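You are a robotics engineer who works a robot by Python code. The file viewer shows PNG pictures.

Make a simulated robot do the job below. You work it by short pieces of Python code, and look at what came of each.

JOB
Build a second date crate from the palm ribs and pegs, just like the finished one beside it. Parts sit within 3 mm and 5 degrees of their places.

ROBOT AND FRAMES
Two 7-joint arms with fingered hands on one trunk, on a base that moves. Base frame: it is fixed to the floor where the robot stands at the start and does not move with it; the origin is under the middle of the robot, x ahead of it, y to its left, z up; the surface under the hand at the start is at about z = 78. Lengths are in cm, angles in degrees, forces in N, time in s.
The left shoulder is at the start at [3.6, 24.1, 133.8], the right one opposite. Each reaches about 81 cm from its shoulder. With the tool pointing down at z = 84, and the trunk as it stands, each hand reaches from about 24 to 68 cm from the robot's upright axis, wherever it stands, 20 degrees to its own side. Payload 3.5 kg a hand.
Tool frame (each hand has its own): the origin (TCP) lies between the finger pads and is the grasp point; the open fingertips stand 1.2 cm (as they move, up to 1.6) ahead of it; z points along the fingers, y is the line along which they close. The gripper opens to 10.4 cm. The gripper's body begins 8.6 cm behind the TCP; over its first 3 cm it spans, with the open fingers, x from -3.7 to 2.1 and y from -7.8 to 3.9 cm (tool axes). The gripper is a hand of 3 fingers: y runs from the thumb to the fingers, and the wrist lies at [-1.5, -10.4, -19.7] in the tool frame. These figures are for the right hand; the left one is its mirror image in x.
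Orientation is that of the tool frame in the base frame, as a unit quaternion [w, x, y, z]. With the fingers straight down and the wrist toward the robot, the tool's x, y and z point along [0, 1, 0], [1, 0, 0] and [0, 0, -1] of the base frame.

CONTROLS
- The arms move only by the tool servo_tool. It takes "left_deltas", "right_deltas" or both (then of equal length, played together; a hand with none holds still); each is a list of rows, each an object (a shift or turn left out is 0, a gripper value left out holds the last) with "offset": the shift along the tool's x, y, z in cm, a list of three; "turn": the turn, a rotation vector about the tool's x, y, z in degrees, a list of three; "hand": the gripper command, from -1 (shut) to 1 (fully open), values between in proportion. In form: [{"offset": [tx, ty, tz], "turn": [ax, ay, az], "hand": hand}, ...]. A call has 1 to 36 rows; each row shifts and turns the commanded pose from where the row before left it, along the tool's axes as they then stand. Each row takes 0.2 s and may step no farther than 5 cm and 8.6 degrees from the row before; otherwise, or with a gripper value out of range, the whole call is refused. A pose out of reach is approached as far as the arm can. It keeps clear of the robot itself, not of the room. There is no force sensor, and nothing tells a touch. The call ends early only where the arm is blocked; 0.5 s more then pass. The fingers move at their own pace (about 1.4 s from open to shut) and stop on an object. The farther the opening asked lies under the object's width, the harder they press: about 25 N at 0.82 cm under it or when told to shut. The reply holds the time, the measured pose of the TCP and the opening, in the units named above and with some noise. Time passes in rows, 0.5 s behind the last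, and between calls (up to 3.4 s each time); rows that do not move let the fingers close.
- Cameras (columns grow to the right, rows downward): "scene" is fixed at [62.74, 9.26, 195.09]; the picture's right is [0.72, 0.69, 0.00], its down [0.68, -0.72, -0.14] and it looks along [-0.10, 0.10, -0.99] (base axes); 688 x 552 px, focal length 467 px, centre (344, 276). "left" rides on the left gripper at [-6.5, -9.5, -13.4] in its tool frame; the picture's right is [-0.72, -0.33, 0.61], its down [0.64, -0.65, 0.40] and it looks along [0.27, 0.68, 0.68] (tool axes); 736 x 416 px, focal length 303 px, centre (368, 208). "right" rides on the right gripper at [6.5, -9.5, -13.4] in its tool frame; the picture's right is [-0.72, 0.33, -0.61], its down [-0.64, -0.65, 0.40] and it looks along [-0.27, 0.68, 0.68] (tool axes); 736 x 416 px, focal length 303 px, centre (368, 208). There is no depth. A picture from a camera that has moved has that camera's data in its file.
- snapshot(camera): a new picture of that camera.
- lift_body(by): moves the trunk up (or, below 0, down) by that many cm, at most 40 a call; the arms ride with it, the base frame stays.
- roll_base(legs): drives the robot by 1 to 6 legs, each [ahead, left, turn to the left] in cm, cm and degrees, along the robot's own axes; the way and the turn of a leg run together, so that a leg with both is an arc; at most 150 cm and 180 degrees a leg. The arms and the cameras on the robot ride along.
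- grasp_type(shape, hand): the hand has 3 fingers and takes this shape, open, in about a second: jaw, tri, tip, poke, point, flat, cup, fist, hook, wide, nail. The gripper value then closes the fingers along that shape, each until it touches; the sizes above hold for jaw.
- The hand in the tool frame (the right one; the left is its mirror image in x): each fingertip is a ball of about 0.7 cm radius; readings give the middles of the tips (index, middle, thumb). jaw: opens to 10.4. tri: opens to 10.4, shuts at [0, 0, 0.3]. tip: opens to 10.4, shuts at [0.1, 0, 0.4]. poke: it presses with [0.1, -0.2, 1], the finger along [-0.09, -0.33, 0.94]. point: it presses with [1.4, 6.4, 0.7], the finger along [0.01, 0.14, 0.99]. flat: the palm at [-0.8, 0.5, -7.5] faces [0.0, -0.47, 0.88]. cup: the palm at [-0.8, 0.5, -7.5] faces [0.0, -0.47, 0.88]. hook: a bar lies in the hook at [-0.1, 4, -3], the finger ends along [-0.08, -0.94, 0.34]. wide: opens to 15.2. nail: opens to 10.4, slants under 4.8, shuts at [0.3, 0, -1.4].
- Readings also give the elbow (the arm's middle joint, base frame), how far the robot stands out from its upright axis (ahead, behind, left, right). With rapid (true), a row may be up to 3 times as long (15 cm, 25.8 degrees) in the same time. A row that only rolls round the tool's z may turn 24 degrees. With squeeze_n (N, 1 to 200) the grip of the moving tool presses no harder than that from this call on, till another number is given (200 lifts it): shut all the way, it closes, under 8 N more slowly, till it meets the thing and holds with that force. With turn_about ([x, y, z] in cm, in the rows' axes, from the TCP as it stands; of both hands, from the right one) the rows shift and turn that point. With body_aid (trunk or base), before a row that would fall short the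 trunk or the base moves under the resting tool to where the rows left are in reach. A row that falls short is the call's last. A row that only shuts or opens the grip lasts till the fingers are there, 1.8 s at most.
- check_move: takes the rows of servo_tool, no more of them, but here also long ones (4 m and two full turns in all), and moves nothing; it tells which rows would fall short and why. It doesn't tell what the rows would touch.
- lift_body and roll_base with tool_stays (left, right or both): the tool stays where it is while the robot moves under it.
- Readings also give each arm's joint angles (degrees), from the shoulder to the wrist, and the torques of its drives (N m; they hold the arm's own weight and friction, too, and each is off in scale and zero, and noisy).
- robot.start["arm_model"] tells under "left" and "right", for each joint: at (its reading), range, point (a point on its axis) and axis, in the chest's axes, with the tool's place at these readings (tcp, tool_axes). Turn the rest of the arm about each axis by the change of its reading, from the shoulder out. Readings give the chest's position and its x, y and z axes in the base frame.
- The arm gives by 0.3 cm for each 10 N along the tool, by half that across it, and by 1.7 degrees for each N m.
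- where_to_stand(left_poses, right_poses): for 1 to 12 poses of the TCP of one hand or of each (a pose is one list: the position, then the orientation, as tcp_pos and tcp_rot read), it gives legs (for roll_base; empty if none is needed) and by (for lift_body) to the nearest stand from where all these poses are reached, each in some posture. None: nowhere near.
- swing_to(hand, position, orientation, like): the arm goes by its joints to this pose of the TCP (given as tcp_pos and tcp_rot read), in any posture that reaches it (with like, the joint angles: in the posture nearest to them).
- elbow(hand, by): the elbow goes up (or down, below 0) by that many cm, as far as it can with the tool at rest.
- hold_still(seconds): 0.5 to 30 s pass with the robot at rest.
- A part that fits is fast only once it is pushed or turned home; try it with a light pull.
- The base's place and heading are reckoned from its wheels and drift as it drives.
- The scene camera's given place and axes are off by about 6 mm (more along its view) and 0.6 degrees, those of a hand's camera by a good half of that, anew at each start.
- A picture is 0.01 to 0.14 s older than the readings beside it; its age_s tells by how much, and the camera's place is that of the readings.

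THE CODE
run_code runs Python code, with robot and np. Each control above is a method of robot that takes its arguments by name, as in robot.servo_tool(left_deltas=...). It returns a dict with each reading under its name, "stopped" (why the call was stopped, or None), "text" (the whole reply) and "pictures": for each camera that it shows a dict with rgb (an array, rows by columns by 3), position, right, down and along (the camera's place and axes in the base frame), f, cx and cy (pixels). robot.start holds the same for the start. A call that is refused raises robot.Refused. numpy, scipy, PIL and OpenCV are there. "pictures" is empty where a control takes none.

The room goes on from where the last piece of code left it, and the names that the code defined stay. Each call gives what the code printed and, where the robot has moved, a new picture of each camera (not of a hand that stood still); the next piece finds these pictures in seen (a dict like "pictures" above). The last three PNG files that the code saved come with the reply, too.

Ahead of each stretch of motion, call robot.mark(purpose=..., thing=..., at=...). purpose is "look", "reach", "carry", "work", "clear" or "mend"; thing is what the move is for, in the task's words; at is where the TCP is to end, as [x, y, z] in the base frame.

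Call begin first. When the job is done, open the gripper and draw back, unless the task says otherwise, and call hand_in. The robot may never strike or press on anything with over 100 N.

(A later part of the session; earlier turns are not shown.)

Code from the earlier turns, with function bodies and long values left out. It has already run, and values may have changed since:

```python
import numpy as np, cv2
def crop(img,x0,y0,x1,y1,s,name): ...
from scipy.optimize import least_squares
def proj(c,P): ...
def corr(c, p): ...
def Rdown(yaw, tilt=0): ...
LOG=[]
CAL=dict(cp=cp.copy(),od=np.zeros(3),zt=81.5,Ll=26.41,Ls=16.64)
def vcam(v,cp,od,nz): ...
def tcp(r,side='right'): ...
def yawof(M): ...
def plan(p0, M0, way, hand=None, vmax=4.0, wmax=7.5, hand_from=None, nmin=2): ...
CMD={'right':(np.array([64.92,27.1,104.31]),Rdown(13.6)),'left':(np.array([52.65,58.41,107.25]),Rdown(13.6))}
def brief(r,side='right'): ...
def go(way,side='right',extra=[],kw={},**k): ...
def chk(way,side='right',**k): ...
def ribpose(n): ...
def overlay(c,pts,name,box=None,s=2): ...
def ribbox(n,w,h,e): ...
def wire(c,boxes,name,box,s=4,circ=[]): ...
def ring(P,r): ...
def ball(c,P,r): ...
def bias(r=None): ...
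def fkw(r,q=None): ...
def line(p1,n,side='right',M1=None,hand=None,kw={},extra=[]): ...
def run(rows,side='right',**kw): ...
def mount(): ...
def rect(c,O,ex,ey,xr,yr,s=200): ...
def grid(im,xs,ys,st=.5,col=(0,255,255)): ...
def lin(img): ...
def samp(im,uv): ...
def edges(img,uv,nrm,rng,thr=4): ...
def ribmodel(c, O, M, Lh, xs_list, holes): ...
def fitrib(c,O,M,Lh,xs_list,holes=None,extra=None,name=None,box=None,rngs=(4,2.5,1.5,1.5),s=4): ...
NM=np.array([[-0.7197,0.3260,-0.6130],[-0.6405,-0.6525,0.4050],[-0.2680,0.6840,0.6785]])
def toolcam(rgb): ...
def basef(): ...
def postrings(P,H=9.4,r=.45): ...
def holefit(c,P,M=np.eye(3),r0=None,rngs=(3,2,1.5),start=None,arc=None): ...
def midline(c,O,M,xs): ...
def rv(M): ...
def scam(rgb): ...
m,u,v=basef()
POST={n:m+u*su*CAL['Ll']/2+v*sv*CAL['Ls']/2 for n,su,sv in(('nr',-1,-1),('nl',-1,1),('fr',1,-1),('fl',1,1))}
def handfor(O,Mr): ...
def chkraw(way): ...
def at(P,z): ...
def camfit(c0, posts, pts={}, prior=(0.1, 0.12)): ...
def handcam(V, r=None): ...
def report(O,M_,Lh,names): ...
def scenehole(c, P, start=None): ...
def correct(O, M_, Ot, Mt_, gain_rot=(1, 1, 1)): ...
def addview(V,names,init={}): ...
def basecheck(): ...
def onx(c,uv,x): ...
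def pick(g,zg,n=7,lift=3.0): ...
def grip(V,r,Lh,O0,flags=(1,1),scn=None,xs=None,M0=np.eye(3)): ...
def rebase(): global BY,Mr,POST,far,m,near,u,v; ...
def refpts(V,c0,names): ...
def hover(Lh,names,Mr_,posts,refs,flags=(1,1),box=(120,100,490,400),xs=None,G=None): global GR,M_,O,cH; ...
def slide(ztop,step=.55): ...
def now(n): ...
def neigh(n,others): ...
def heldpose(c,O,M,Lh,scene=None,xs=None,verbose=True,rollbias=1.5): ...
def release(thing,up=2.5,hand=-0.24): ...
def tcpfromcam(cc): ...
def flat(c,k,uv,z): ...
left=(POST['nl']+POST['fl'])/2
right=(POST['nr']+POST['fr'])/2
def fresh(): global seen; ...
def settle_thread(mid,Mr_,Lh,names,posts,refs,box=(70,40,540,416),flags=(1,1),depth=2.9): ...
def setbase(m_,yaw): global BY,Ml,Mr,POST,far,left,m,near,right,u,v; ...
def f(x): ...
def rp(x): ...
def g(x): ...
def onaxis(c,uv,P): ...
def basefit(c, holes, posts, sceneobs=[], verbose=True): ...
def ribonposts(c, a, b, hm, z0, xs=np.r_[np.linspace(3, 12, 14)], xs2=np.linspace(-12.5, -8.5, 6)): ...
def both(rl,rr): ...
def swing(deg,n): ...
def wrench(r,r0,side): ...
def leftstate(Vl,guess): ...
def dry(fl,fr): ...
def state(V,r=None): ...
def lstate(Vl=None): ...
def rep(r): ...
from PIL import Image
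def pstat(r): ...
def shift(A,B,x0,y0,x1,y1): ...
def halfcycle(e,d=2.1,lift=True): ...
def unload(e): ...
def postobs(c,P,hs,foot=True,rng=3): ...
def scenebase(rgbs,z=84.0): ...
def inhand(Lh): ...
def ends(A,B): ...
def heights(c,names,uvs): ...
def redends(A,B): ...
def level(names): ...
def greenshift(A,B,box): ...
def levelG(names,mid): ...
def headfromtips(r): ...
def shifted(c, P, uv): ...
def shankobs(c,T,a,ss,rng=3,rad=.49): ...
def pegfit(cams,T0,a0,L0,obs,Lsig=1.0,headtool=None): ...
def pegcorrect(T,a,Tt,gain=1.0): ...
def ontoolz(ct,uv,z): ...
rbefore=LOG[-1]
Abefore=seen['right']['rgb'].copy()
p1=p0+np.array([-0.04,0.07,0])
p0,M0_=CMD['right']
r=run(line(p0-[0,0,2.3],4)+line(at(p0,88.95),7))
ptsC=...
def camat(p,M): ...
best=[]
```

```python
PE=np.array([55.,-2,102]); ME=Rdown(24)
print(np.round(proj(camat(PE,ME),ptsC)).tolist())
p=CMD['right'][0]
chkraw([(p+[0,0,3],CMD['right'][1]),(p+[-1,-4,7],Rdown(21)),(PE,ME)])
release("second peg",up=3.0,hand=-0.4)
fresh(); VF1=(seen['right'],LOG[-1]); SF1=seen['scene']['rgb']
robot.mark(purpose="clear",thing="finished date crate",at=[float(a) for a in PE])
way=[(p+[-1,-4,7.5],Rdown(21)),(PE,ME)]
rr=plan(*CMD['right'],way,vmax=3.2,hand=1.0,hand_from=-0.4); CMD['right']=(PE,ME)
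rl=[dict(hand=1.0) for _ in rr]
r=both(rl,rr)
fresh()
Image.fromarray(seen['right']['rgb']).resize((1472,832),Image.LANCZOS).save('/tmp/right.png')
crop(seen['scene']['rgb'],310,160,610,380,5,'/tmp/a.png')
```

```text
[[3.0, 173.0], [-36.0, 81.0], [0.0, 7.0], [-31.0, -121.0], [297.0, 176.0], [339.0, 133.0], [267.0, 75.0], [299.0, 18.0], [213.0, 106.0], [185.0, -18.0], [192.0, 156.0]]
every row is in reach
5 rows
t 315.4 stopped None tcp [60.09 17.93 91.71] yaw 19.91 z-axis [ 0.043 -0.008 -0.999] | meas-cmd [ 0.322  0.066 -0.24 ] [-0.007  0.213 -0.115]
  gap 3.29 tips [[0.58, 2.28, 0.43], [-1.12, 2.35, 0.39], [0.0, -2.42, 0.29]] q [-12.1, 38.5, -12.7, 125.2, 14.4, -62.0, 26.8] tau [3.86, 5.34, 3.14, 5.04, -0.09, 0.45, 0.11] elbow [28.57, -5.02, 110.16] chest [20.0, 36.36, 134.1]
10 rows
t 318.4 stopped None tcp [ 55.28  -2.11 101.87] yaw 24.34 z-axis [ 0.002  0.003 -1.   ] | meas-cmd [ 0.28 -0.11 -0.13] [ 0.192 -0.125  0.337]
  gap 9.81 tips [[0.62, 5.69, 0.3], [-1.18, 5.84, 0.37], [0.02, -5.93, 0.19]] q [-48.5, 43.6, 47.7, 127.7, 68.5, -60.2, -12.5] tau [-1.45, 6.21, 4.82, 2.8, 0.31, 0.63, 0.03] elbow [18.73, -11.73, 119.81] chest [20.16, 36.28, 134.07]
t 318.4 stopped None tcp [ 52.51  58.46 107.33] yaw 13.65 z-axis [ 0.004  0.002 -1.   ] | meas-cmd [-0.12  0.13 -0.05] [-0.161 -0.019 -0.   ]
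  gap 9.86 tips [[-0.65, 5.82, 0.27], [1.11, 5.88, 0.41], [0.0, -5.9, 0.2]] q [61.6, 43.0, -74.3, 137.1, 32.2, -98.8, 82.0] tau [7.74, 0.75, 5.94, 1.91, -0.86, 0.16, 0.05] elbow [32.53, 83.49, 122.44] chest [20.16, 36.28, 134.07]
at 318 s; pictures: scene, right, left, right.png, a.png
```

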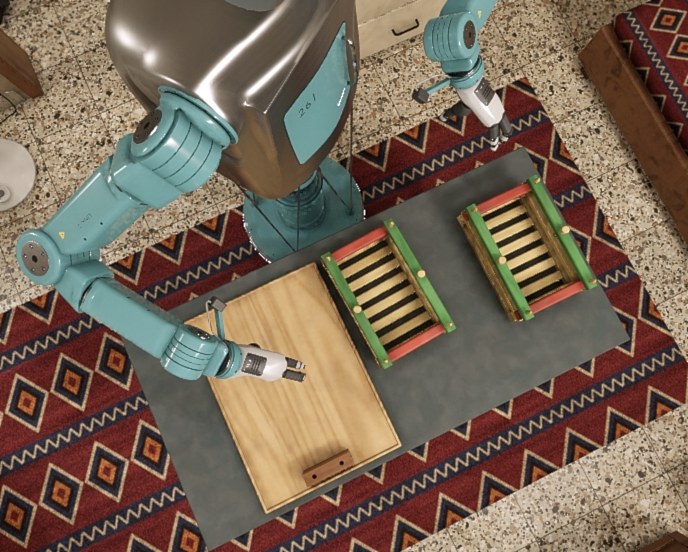

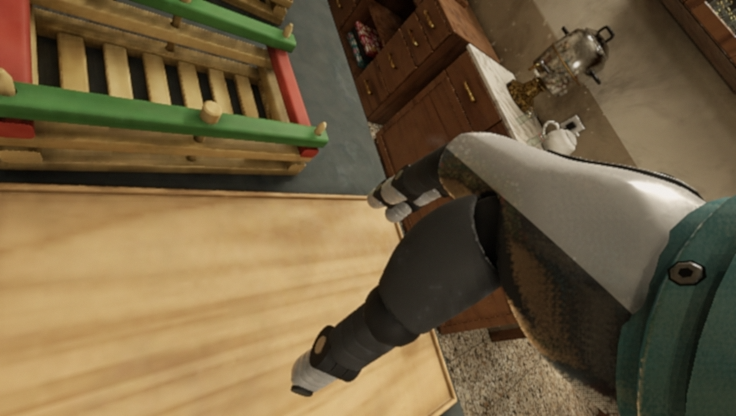

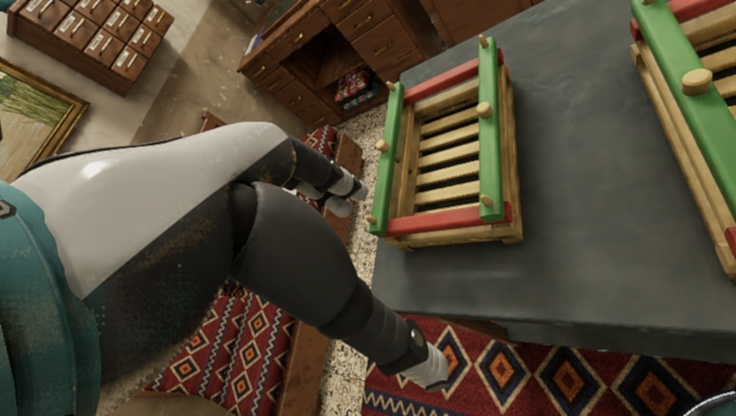

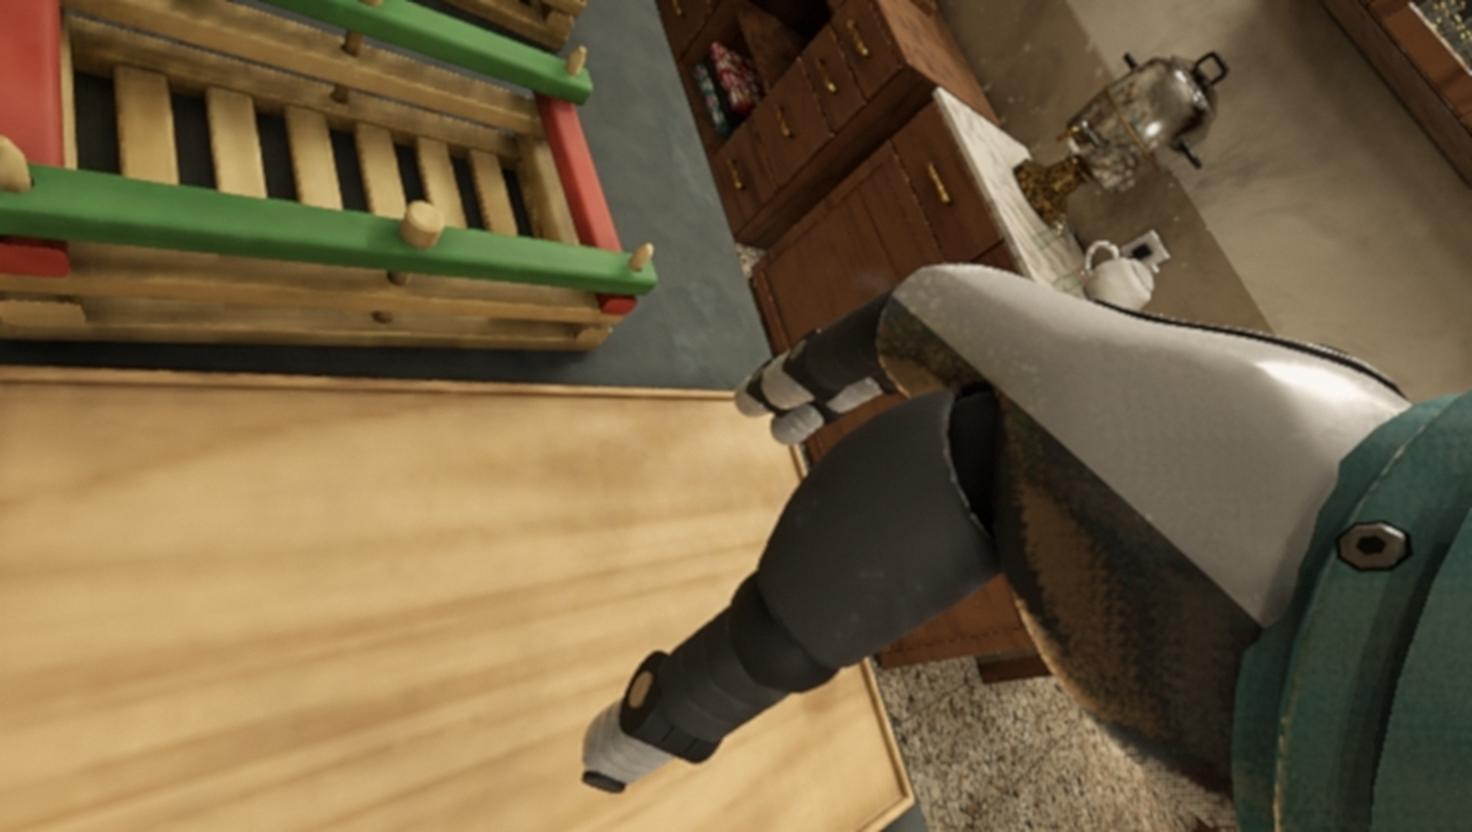

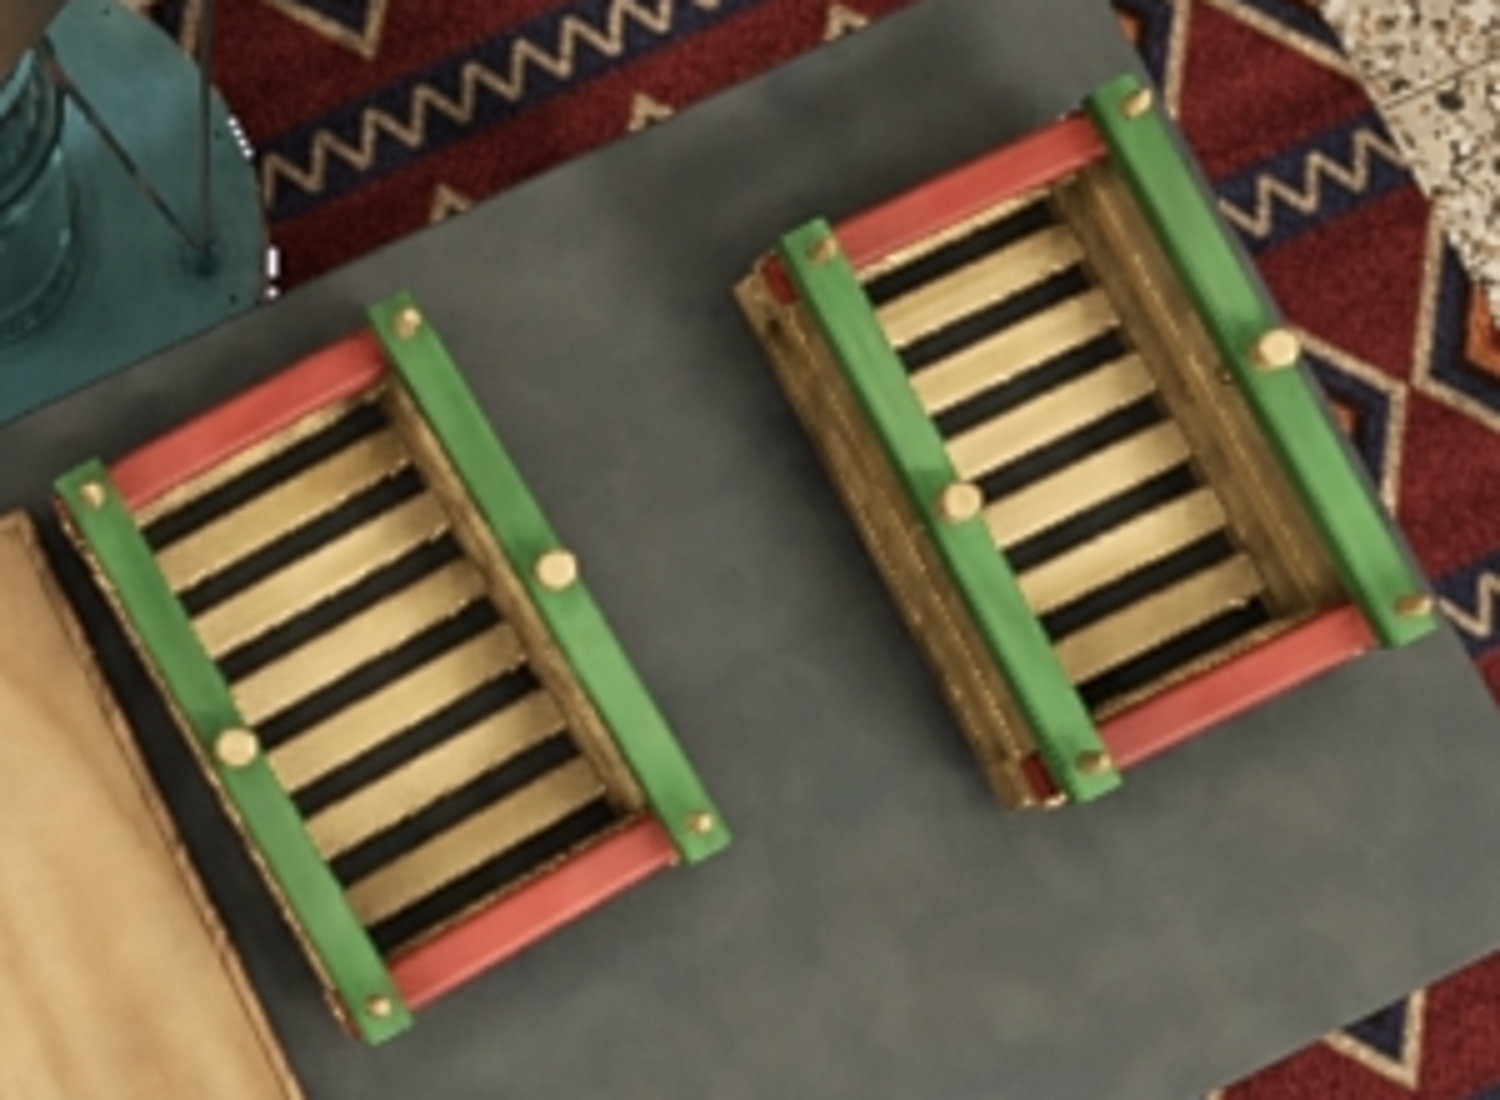

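```python
sl=robot.snapshot(camera='left')['pictures']['left']; cl=corr(sl,CAL['cp'][1]); cs=scam(seen['scene']['rgb']); cR=handcam(seen['right'],LOG[-1])
def blob(img,u0,v0,r):
    I=img.astype(np.float32); y,x=np.mgrid[int(v0-r):int(v0+r)+2,int(u0-r):int(u0+r)+2]
    w=I[y,x,0]; m_=(x-u0)**2+(y-v0)**2<=r*r; thr=0.88*np.percentile(w[m_],90); ww=np.clip(w-thr,0,None)*m_; ww=np.minimum(ww,0.05*thr)
    return np.array([(x*ww).sum()/ww.sum(),(y*ww).sum()/ww.sum()])
def tri2(obs,P0):
    s=least_squares(lambda P:np.concatenate([proj(c,P)-uv for c,uv in obs]),P0); return np.round(s.x,2),np.round(np.abs(s.fun).max(),1)
sc=seen['scene']['rgb']
sN_l=blob(sc,420.7,273.3,5); sN_r=blob(sc,356.7,309,5); sM_r=blob(sc,502,259.5,5); sM_l=blob(sc,565,229.3,5)
print('new left peg ',tri2([(cs,sN_l),(cl,blob(sl['rgb'],697,77,17))],at(left,89.6)))
print('model right peg',tri2([(cs,sM_r),(cl,blob(sl['rgb'],484,107.5,9))],[72,55,89.6]))
print('model left peg',tri2([(cs,sM_l),(cl,blob(sl['rgb'],380.5,144.5,6))],[78,70,89.6]))
print('new right peg',tri2([(cs,sN_r),(cR,blob(seen['right']['rgb'],212.5,107.5,11))],at(right,89.6)))
cF=handcam(*VF1)
print('new right peg, close',proj(cF,at(right,89.6)),'left',proj(cF,at(left,89.6)))
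crop(VF1[0]['rgb'],0,0,480,416,3,'/tmp/a.png')
rings=[ring(at(right,z),rr_) for z,rr_ in ((88,.9),(89.6,.9),(84,.55),(80,.55))]+[ring(at(POST['fr'],88),.55),ring(at(POST['nr'],88),.55),ring(at(POST['fl'],88),.55)]
wire(cR,[],'b.png',(0,0,340,200),4,rings)
crop(sl['rgb'],355,0,736,290,4,'/tmp/c.png')
```

```text
new left peg  (array([65.51, 34.  , 89.39]), np.float64(0.2))
model right peg (array([77.09, 49.44, 89.44]), np.float64(0.2))
model left peg (array([83.21, 65.32, 89.48]), np.float64(0.2))
new right peg (array([60.44, 17.7 , 89.69]), np.float64(0.1))
new right peg, close [337.595 276.528] left [257.049  58.053]
at 318 s; pictures: a.png, b.png, c.png
```

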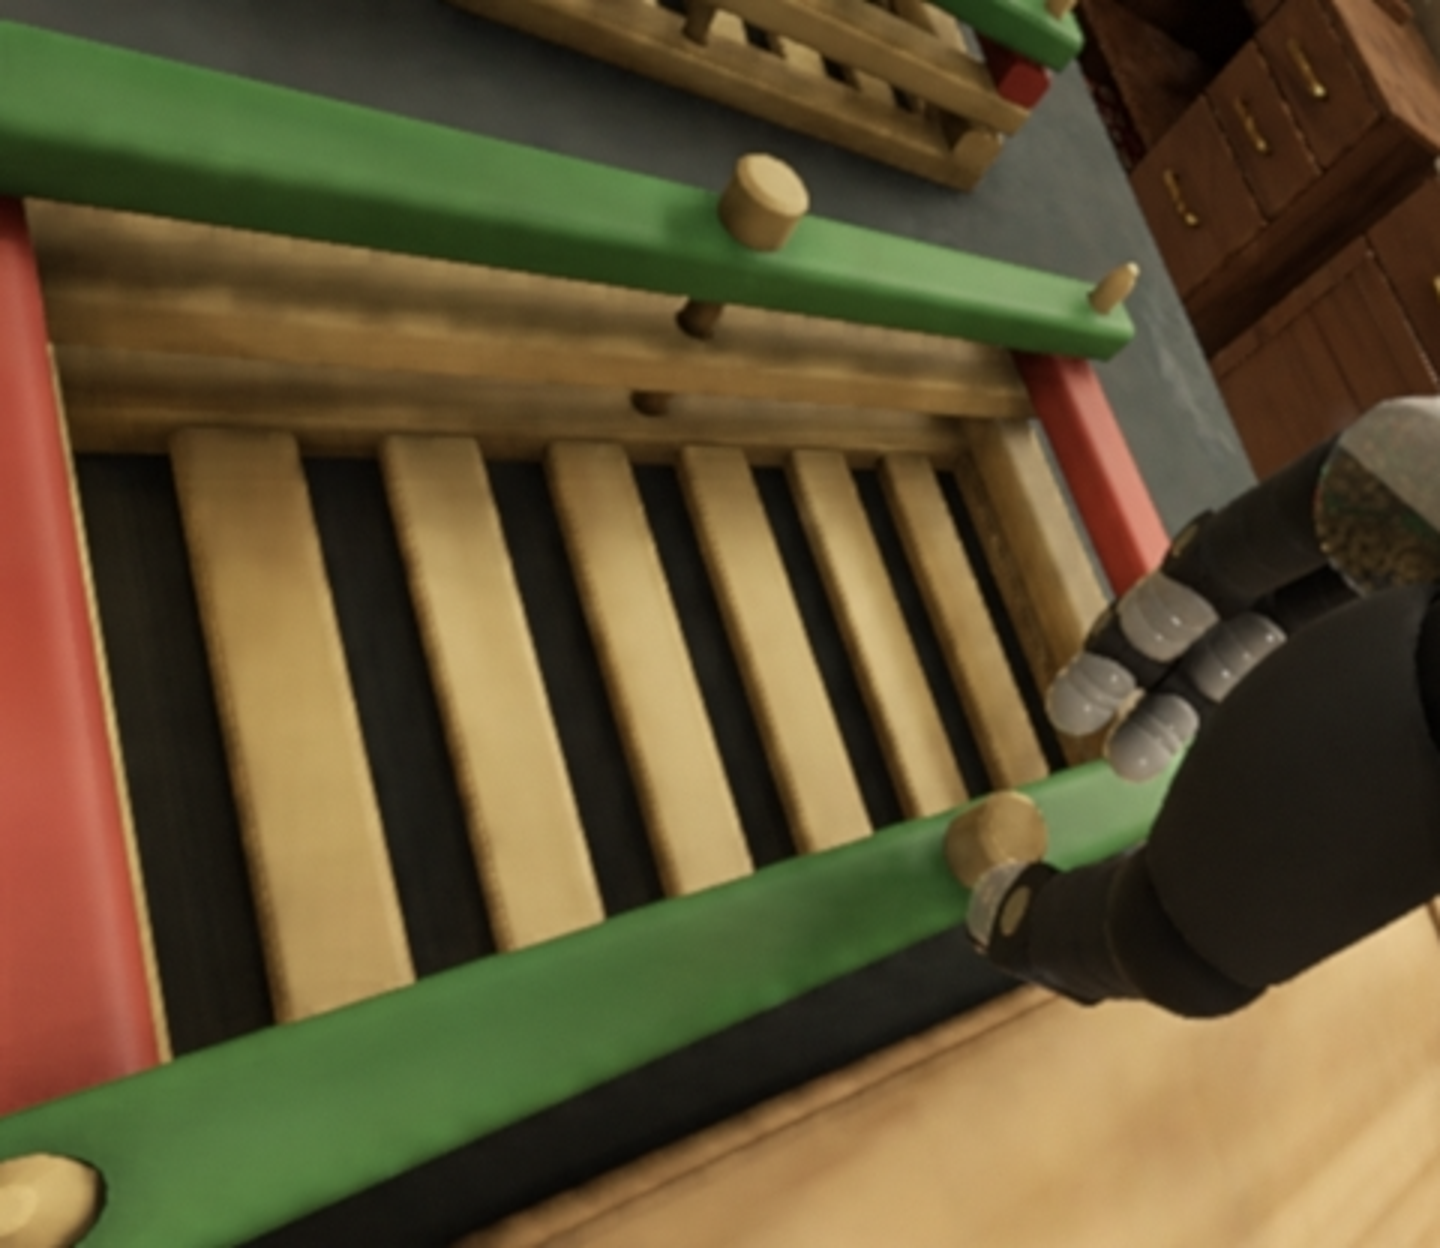

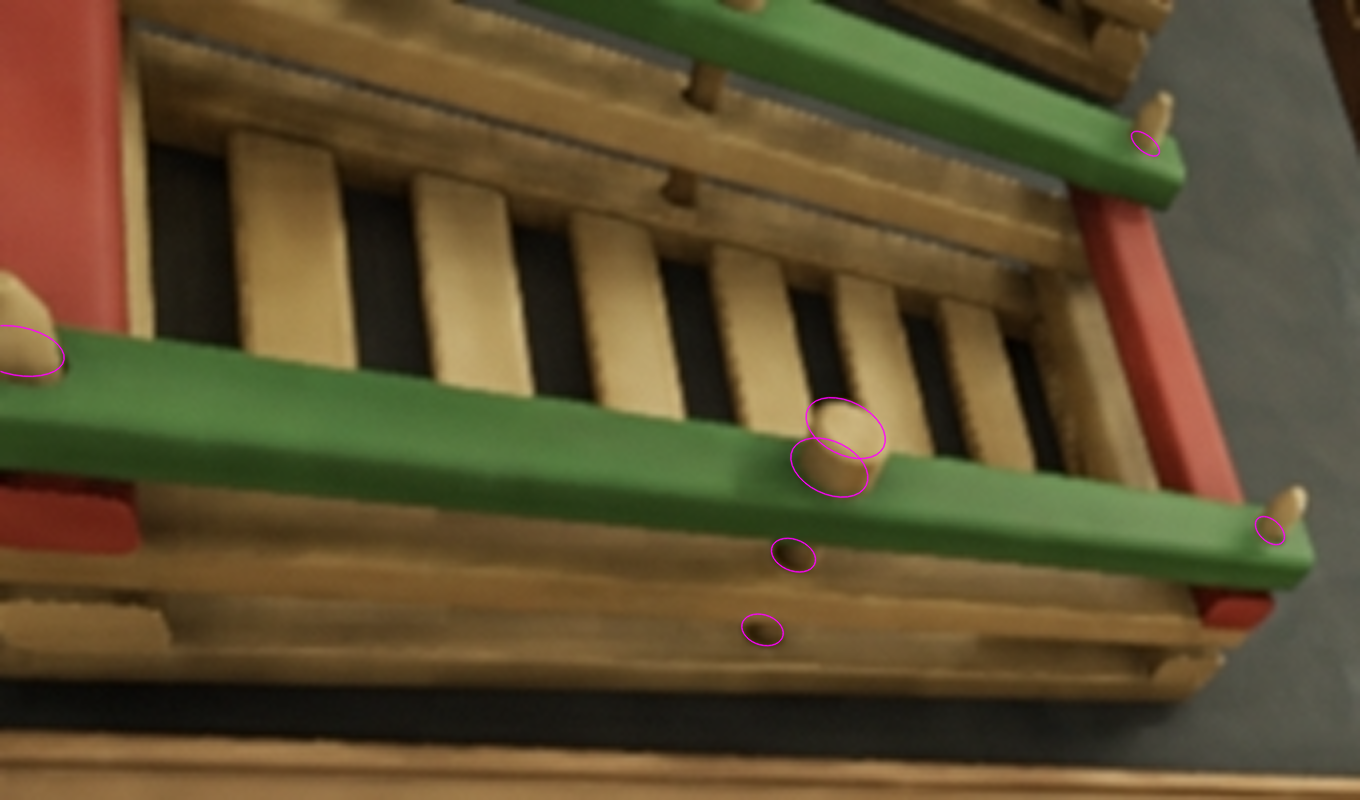

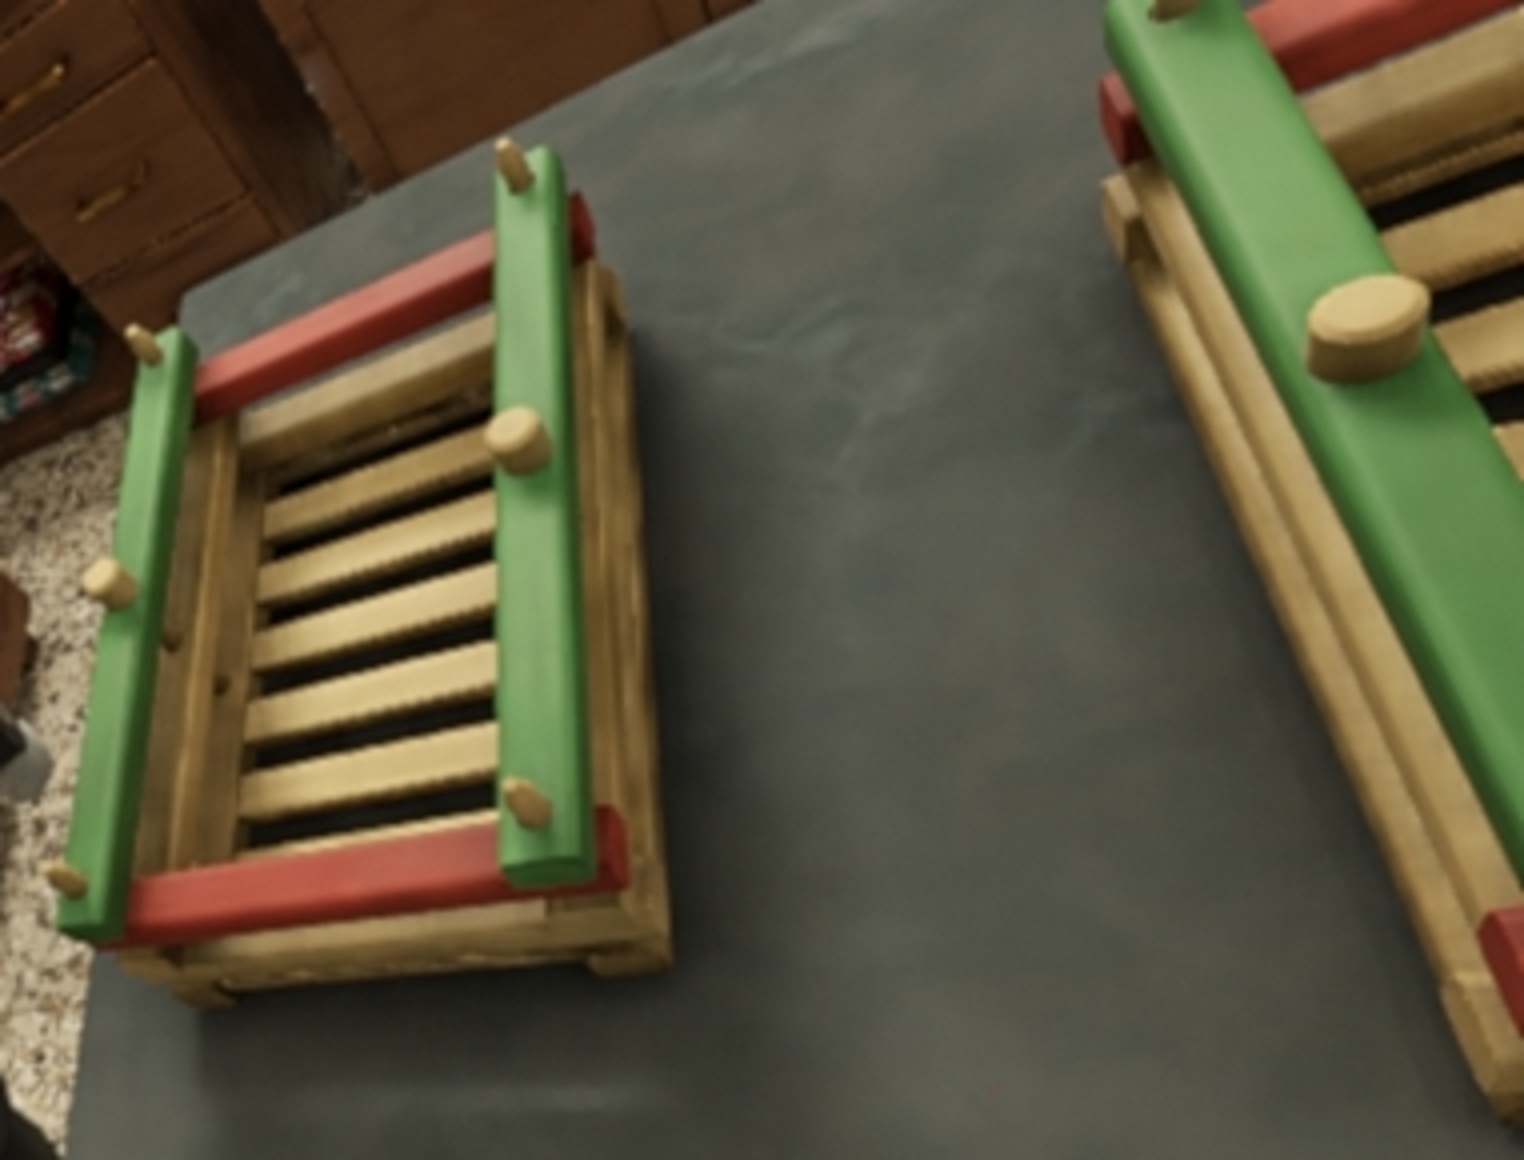

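Request:
hand_in()

```text
Handed in.
```

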